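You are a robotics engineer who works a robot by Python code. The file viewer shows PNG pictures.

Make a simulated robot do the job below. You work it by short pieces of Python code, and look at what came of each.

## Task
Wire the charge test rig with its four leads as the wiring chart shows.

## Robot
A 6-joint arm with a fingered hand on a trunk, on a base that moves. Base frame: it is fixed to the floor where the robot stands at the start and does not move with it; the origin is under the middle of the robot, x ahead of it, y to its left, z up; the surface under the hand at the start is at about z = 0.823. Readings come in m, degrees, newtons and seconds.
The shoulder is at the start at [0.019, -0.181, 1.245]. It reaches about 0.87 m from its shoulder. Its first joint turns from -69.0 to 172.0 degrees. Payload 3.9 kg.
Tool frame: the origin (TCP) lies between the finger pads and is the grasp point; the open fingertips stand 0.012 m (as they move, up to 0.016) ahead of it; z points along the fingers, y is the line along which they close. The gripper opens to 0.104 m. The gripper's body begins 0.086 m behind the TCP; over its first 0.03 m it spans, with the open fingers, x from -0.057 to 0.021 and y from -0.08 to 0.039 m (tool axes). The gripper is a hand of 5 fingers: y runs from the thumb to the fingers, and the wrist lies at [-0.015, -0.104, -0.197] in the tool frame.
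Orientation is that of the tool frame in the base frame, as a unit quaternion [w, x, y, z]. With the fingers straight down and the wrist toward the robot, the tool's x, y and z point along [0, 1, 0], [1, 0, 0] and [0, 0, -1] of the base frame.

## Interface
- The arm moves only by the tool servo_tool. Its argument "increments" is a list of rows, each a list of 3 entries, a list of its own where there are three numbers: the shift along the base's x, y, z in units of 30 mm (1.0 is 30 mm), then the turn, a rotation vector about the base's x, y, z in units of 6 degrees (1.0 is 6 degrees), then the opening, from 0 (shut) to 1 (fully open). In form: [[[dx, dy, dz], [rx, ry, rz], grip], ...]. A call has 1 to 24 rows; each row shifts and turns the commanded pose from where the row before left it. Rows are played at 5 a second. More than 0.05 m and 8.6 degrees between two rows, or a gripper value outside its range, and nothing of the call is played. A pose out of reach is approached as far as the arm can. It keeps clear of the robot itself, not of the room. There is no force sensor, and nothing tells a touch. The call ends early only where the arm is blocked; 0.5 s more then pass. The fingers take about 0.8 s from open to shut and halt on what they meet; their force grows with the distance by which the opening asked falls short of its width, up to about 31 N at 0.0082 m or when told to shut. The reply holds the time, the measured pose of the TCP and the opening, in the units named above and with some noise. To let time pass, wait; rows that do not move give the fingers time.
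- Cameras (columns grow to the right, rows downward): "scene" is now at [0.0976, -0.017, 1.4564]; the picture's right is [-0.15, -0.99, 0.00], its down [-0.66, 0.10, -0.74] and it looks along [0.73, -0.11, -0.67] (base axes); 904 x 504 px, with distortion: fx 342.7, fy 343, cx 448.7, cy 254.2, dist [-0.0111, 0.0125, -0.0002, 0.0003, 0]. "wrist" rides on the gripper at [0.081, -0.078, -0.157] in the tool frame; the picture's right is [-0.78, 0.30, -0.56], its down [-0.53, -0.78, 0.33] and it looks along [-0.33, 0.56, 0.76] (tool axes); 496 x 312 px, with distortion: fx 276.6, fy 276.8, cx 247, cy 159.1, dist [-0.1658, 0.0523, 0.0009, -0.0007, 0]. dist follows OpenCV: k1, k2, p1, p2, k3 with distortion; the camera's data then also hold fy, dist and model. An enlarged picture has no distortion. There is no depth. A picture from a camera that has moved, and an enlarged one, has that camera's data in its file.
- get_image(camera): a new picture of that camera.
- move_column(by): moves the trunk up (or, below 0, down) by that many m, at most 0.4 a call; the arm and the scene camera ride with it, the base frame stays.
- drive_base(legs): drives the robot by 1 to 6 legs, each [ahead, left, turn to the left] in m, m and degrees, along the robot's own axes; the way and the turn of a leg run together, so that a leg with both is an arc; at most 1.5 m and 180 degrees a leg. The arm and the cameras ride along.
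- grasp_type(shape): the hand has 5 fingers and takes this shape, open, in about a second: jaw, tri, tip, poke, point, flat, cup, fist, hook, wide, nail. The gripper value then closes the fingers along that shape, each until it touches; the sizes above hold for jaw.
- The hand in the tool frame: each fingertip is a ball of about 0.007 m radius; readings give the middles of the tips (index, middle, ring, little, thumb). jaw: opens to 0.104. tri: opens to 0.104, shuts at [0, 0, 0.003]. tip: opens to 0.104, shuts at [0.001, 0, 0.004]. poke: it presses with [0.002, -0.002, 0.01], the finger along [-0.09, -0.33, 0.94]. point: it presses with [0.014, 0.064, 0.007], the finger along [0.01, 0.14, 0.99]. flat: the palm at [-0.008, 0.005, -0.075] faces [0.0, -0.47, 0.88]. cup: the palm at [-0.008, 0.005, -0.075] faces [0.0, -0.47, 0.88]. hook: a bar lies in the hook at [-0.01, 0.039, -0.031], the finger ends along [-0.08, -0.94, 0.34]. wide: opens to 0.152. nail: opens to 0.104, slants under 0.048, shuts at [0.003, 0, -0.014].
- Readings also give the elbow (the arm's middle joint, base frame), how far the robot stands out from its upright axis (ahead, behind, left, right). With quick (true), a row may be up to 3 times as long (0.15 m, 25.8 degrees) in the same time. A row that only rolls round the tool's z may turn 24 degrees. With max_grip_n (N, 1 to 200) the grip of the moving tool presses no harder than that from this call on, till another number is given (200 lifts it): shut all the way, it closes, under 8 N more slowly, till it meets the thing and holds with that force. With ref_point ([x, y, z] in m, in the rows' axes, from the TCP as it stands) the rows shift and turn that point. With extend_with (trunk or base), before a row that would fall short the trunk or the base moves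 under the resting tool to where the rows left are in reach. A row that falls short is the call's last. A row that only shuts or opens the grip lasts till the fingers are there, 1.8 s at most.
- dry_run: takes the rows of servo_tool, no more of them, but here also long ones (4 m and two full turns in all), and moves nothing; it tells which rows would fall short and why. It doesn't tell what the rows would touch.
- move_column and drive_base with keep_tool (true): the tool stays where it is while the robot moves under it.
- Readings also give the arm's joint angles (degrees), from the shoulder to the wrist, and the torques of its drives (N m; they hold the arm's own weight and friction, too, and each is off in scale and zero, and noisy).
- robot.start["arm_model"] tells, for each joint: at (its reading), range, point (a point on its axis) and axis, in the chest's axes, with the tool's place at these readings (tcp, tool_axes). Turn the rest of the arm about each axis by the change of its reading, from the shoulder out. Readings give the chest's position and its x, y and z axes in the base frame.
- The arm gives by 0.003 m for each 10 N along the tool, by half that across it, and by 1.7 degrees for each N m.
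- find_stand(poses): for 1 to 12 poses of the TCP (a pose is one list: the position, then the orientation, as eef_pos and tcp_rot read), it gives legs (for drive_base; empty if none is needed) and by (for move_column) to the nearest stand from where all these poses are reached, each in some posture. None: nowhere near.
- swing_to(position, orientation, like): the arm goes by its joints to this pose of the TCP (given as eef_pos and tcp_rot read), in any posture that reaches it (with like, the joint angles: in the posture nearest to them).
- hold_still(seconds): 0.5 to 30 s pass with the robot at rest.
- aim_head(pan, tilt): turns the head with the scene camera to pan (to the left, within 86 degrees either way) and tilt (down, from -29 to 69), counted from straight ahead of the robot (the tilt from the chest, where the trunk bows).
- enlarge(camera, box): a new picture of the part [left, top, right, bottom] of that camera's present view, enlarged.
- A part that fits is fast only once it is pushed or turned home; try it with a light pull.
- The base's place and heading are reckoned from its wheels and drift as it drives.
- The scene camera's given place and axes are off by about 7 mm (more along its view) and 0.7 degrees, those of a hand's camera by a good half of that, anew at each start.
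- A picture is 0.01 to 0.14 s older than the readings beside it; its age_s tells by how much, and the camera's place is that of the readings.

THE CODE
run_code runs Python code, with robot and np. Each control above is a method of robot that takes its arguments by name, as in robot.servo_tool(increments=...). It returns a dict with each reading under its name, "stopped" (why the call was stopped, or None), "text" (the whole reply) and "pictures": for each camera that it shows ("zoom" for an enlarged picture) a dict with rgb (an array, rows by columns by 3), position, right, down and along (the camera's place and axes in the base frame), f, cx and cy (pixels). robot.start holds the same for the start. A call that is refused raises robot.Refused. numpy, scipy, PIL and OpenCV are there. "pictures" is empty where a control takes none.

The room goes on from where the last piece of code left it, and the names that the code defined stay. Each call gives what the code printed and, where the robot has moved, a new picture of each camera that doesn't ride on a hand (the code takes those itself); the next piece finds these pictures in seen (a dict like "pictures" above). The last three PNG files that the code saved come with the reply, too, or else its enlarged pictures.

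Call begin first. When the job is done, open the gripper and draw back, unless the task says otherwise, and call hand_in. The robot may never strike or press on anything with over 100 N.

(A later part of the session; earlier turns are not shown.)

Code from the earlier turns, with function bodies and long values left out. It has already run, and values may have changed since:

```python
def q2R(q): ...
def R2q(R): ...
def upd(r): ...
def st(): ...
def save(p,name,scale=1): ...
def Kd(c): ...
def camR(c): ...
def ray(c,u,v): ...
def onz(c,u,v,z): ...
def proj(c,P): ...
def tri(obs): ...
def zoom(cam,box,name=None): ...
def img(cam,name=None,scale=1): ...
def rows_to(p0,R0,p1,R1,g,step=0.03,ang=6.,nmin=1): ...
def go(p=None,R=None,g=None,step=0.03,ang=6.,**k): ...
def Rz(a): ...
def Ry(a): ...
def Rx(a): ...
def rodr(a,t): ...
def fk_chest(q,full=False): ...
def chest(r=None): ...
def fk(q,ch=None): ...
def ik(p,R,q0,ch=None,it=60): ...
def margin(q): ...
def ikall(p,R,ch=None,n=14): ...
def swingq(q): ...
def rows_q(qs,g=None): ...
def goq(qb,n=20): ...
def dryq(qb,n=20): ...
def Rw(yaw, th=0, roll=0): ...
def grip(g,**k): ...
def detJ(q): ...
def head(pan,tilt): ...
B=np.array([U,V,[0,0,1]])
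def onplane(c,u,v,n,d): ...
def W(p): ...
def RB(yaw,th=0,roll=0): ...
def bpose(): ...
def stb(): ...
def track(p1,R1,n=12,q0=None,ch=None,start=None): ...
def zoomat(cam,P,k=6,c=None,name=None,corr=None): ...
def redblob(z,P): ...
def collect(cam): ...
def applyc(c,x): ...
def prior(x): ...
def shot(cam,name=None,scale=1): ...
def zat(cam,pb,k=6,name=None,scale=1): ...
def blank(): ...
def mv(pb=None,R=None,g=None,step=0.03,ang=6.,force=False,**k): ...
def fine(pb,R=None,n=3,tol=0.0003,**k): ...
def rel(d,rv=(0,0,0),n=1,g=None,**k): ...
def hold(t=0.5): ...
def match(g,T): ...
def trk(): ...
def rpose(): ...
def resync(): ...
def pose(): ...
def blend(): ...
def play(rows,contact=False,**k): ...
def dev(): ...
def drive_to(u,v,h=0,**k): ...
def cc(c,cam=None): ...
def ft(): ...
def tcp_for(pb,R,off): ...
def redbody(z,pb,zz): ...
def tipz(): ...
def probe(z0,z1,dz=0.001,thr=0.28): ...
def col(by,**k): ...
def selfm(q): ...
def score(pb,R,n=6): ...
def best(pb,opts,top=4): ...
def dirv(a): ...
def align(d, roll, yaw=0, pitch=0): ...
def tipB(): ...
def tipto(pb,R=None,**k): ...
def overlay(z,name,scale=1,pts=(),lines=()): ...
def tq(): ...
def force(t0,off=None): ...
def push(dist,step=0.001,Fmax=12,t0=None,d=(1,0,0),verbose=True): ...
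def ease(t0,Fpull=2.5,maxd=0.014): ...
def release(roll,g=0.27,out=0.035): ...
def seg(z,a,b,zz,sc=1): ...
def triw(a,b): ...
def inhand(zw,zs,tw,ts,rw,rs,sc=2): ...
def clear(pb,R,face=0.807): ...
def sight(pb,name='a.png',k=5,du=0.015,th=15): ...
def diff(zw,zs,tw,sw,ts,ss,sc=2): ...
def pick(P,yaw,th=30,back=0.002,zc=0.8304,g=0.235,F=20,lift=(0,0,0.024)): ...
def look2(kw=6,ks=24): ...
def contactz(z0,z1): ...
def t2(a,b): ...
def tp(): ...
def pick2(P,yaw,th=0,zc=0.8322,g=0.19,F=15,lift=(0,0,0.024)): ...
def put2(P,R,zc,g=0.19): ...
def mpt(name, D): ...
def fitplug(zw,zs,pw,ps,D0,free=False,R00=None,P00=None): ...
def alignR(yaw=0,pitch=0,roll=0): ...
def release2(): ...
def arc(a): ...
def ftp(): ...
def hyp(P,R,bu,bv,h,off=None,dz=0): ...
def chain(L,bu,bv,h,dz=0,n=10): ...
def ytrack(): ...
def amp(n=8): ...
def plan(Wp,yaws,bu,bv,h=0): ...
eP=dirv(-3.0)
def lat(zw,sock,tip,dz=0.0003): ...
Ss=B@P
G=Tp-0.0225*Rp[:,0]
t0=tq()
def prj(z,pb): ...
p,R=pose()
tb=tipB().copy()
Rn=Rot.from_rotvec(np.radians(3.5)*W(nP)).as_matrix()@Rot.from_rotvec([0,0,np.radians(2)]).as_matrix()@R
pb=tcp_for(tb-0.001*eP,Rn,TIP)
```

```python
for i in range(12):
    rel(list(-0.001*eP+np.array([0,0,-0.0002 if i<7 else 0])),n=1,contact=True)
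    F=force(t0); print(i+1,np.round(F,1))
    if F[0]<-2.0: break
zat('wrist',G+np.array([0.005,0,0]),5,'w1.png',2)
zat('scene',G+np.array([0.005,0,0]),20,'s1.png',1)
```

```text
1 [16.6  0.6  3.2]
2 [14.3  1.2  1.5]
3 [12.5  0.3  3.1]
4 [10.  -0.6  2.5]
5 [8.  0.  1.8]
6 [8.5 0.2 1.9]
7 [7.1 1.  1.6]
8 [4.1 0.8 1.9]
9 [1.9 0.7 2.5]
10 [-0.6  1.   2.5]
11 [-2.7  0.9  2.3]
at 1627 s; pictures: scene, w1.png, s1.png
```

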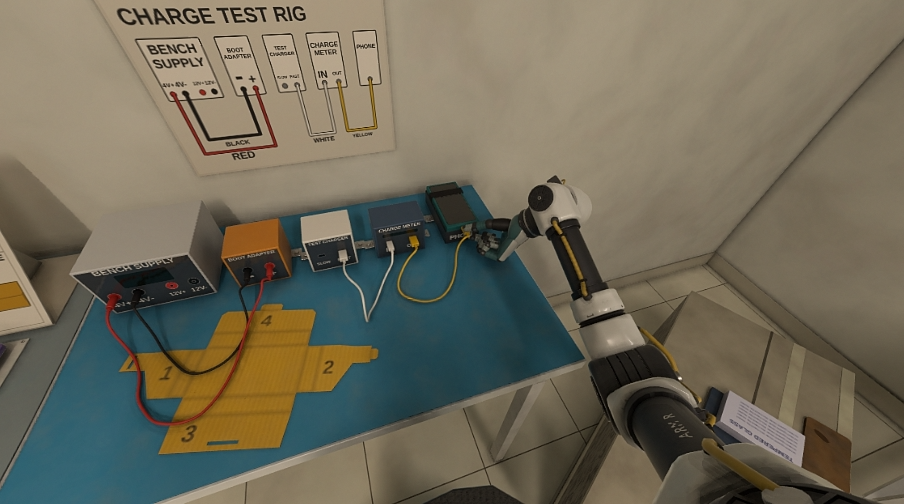

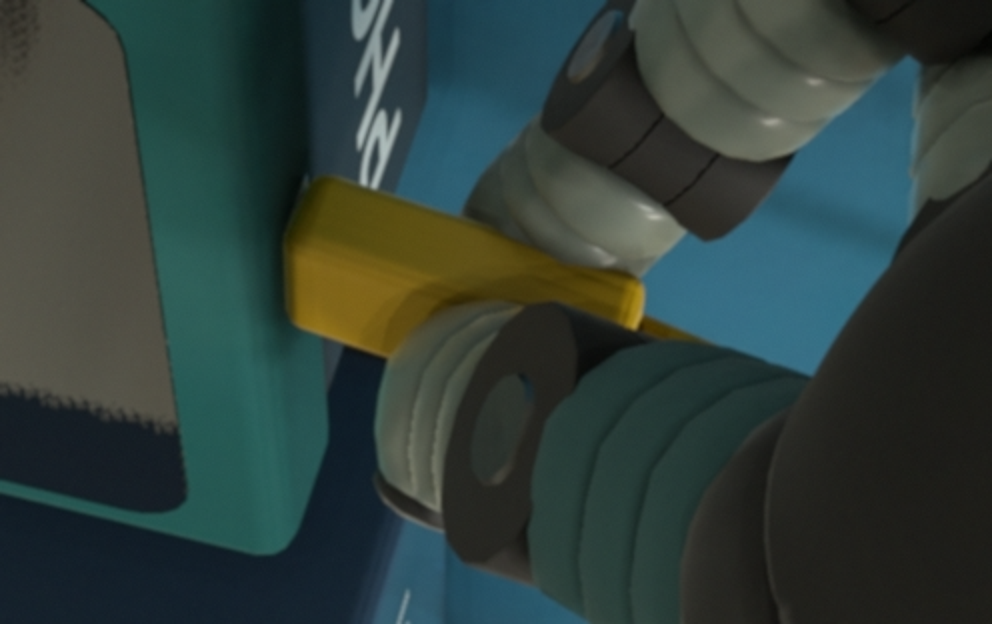

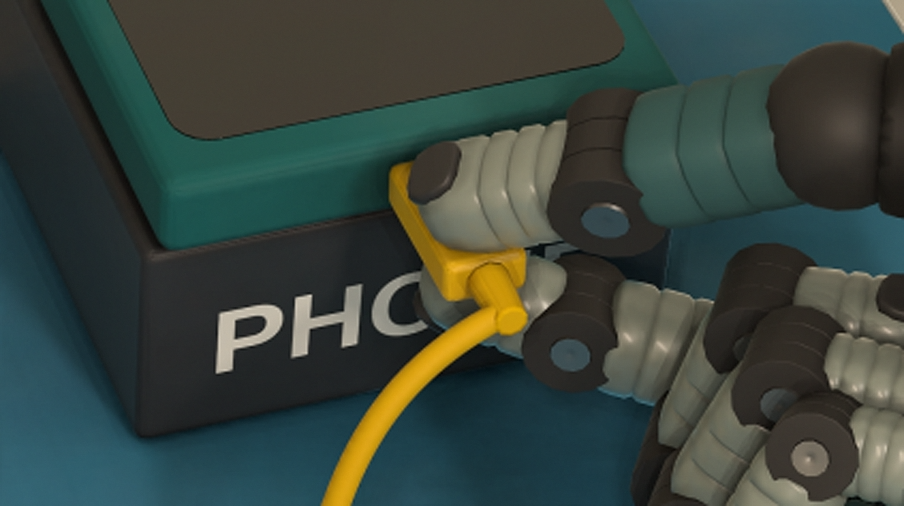

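```python
rel(list(0.0025*eP+np.array([0,0,-0.0015])),n=2,contact=True)
print(force(t0))
release2()
print(force(t0))
zat('scene',G+np.array([0.005,0,0]),12,'s0.png',1)
print(ft())
```

```text
[ 3.6557  0.7451 -0.6928]
(0.0145, [0.0013, 0.0134, 0.0037], [-0.0002, -0.0137, 0.0024]) [ 0.5  0.5 -0.1]
[ 0.2 -0.6  0.4]
[-1.9508 -0.7046  1.113 ]
(0.0145, [0.0013, 0.0134, 0.0037], [-0.0002, -0.0137, 0.0024])
at 1633 s; pictures: scene, s0.png
```

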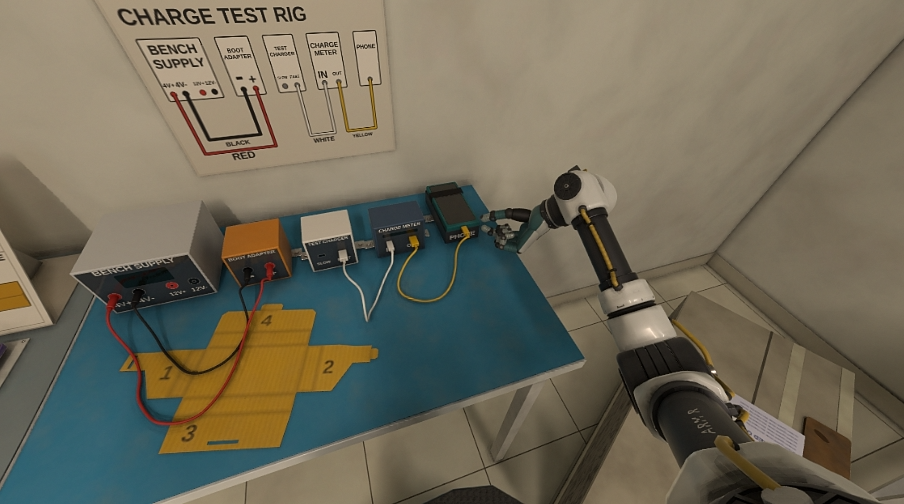

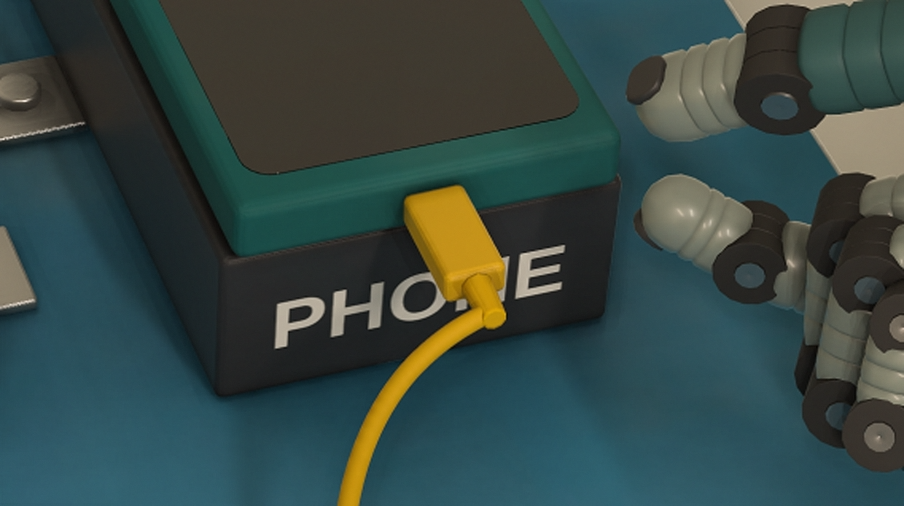

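```python
zat('wrist',Ss-0.01*eP,4,'w1.png',2)
rel([-0.04,-0.01,0.03],n=3)
rel([-0.03,0,0.05],n=3)
stb()
zat('scene',np.array([0.77,-0.40,0.868]),6,'s1.png',1)
zat('scene',np.array([0.77,-0.05,0.868]),3.2,'s2.png',1)
```

```text
t 1635.1 tcpB [ 0.6687 -0.6365  0.9762] w 0.0145 J [ 18.6  60.2 105.5  89.9 -74.1 143.9] baseB [ 0.1339 -0.2872] 0.1 chestz 1.189
at 1635 s; pictures: scene, w1.png, s1.png, s2.png
```

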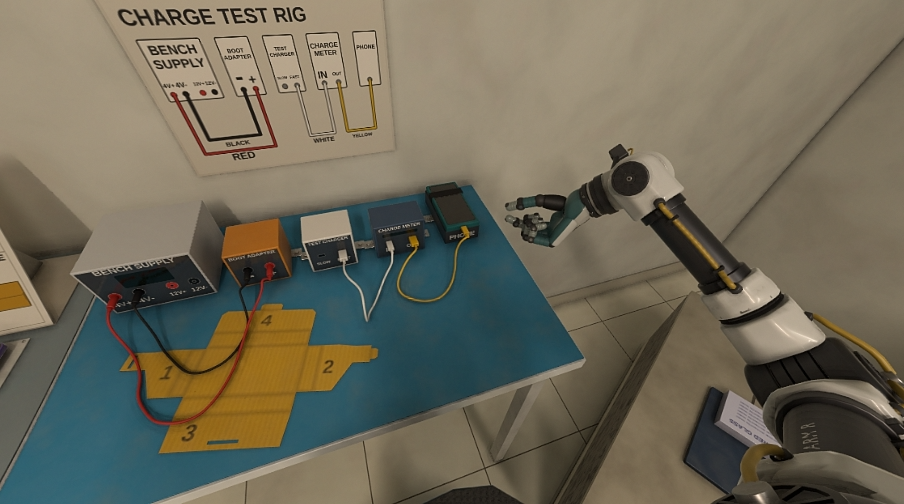

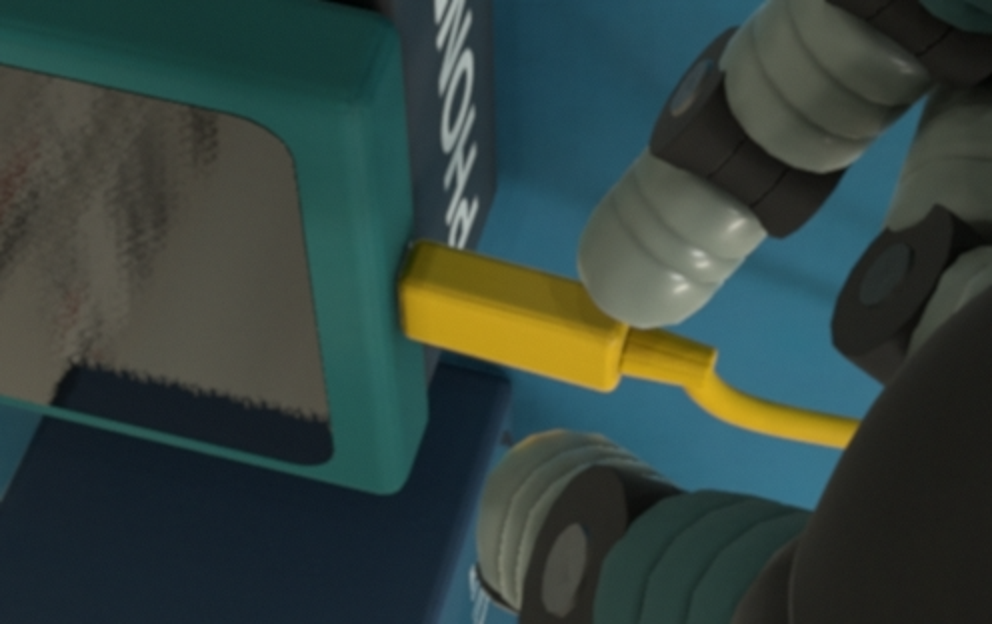

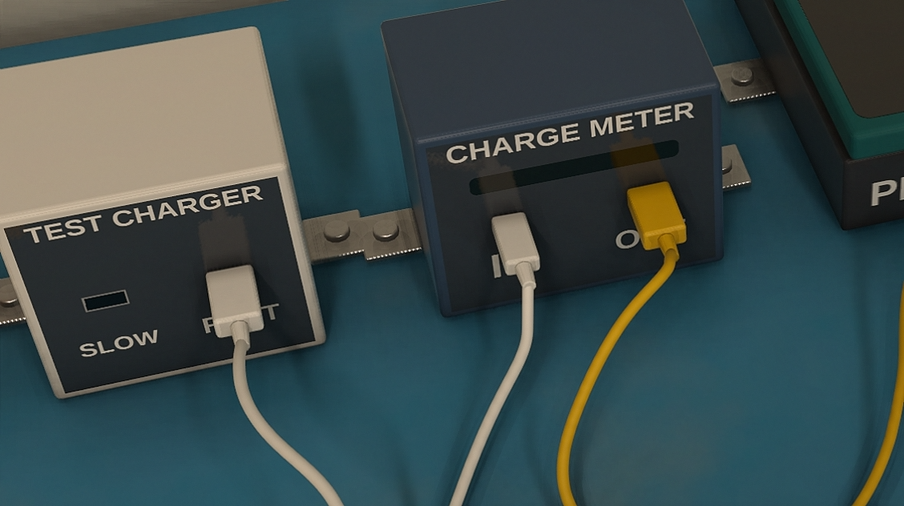

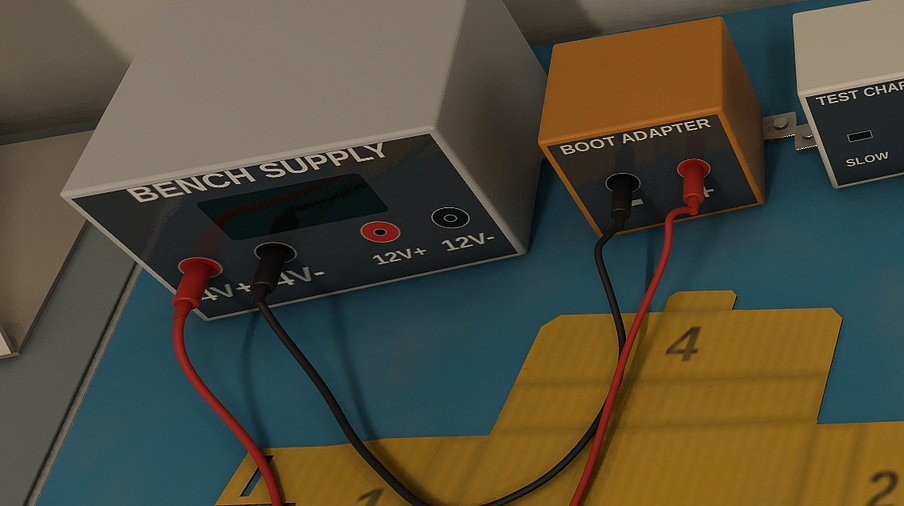

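```python
from PIL import Image
def zb(u,v,w=44):
    h=w*504/904
    r=robot.enlarge(camera='scene',box=[u-w/2,v-h/2,u+w/2,v+h/2])
    return Image.fromarray(np.array(r['pictures']['zoom']['rgb']).astype(np.uint8))
pts=[(114,298),(138,294),(247,273),(270,269),(343,256),(391,244),(413,241),(465,232)]
sheet=Image.new('RGB',(4*450,2*380))
for i,(u,v) in enumerate(pts):
    im=zb(u,v,50); w,h=im.size
    im=im.crop((w//2-298,0,w//2+298,h)).resize((450,380))
    sheet.paste(im,((i%4)*450,(i//4)*380))
sheet.save('all.png')
zb(255,90,330).save('chart.png')
```

```text
Traceback (most recent call last):
  File "code286", line 13, in <module>
    zb(255,90,330).save('chart.png')
    ~~^^^^^^^^^^^^
  File "code286", line 4, in zb
    r=robot.enlarge(camera='scene',box=[u-w/2,v-h/2,u+w/2,v+h/2])
Refused: -1.991150442477874 is not a number from 0 to 504
at 1635 s; pictures: all.png
```

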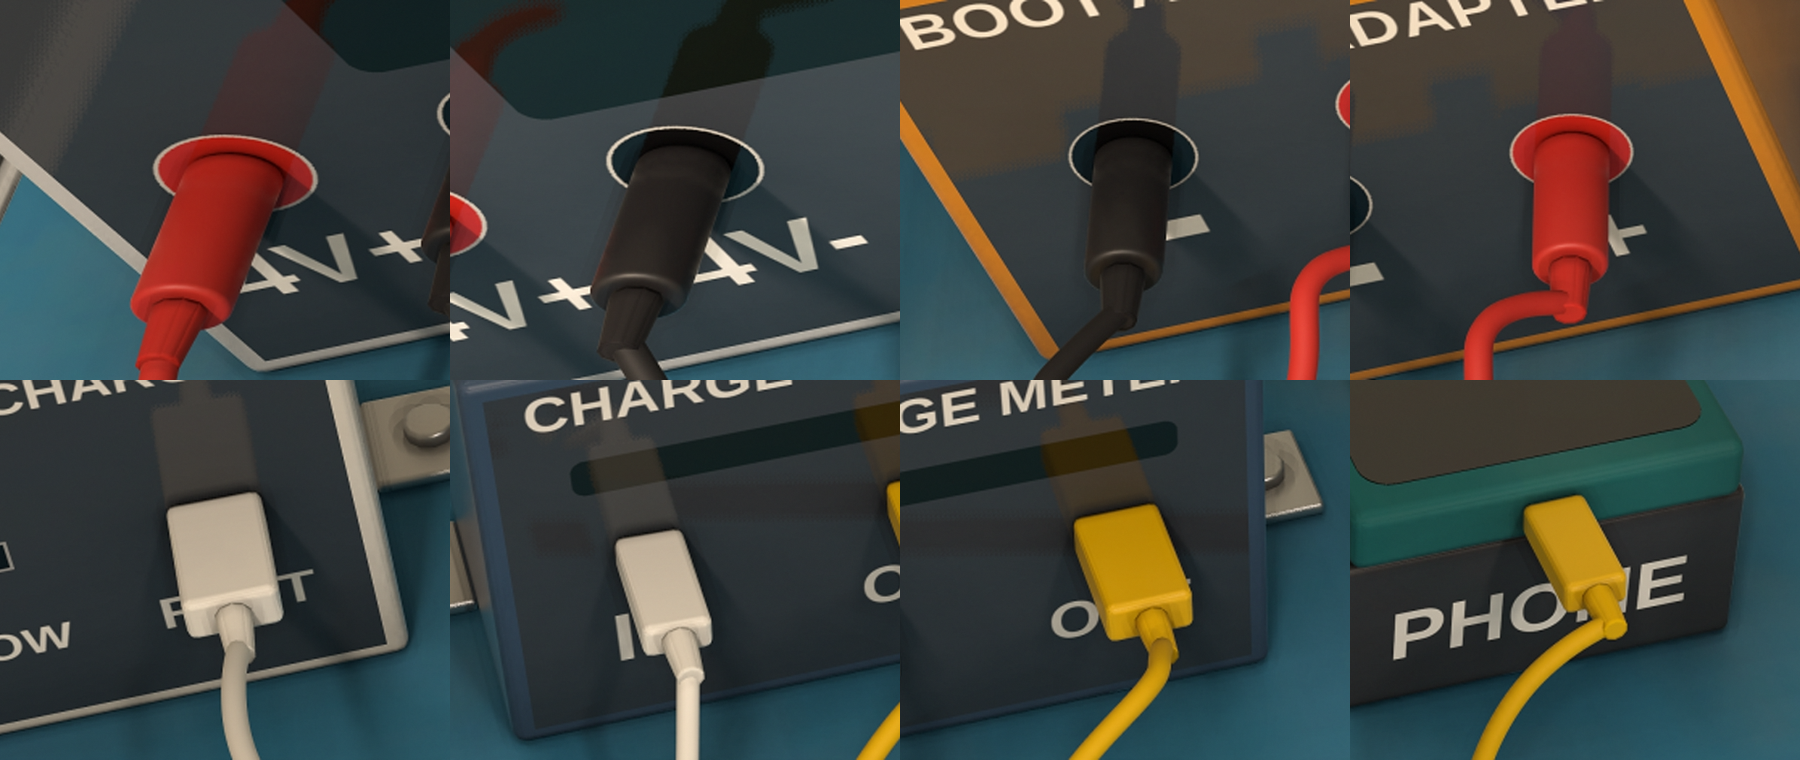

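```python
mv(np.array([0.66,-0.627,1.0]),RB(30,30,45))
col(0.04)
grip(1.0)
drive_to(0.03,-0.287,0)
stb()
head(-12,35)
hold()
shot('scene','s0.png',2)
```

```text
t 1638.5 tcpB [ 0.661  -0.6257  1.0389] w 0.0145 J [  40.1   38.2  101.    56.9 -114.3   96.9] baseB [ 0.1339 -0.2872] 0.1 chestz 1.2263
t 1645.7 tcpB [ 0.661  -0.6257  1.0389] w 0.0974 J [  40.3   38.2  100.9   57.  -114.5   96.9] baseB [ 0.0285 -0.2899] -0.3 chestz 1.2267
t 1645.7 tcpB [ 0.5552 -0.6286  1.0402] w 0.0974 J [  40.3   38.2  100.9   57.  -114.5   96.9] baseB [ 0.0285 -0.2899] -0.3 chestz 1.2267
at 1648 s; pictures: scene, s0.png
```

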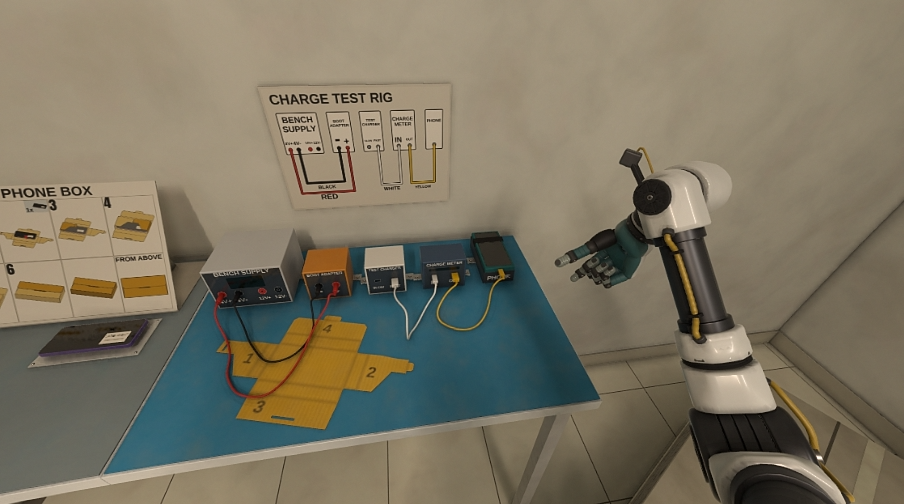

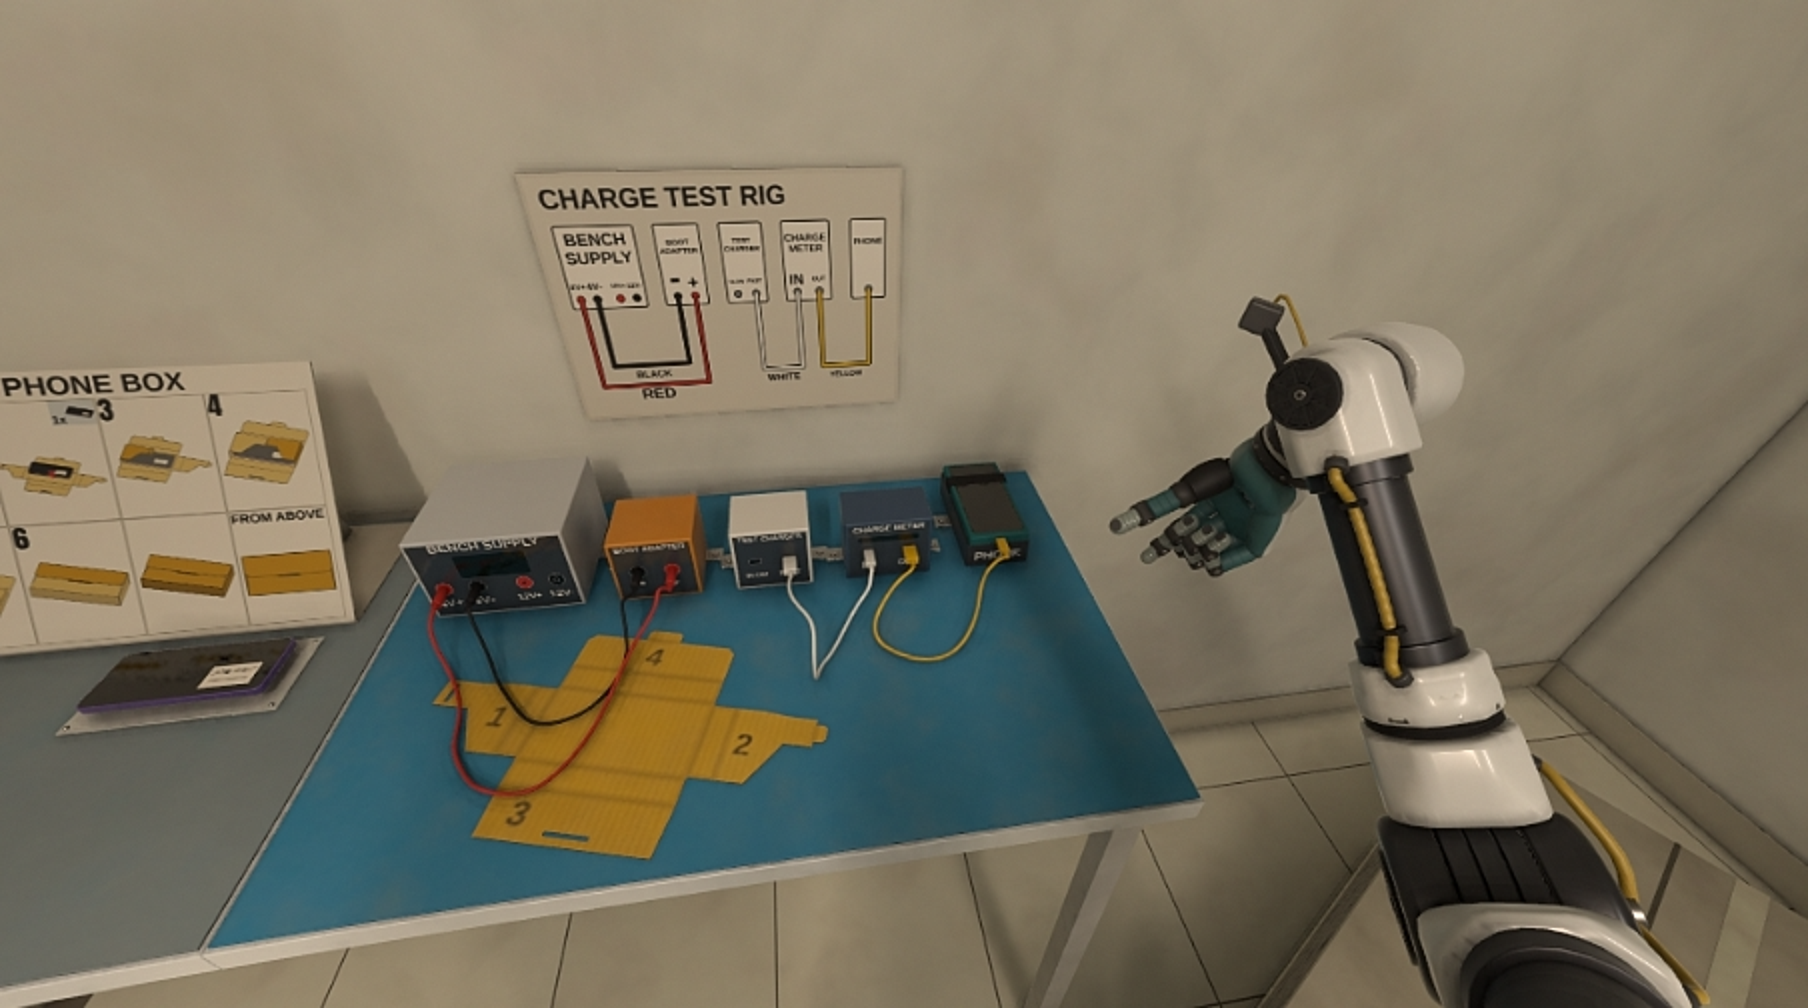

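```python
robot.hold_still(seconds=5)
zb(357,148,230).save('chart.png')
zb(280,300,160).save('a.png')
zb(445,290,160).save('b.png')
```

```text
at 1656 s; pictures: scene, chart.png, a.png, b.png
```

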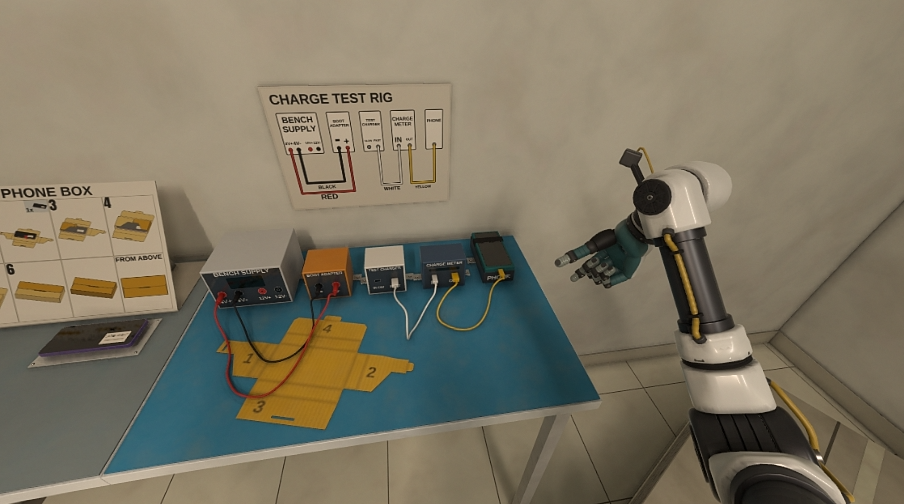

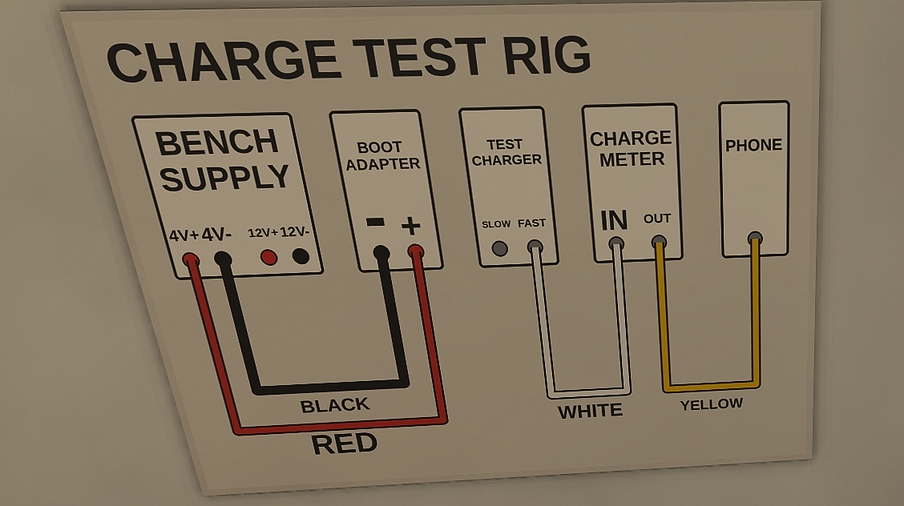

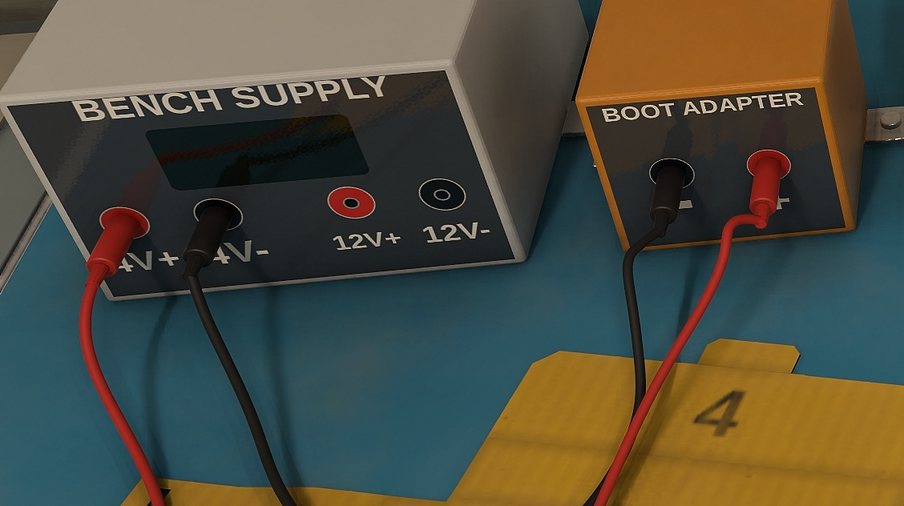

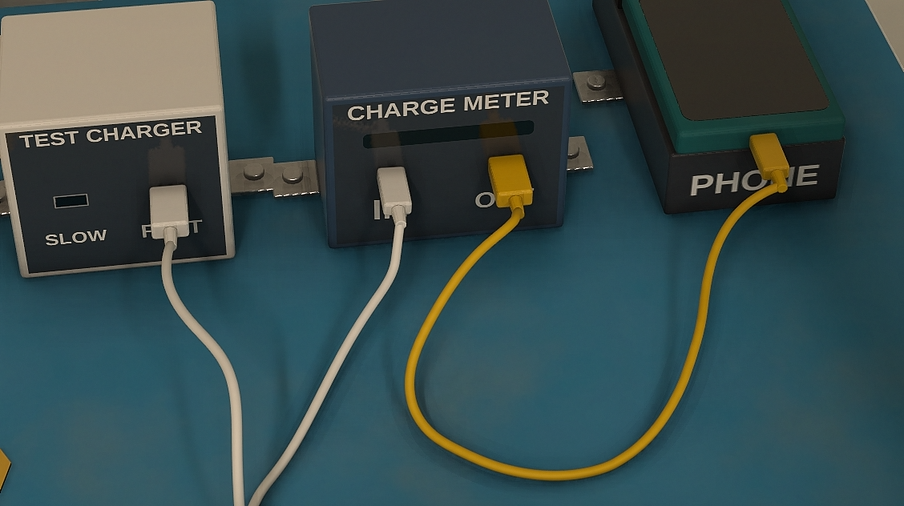

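Request:
hand_in()

```text
Handed in.
```

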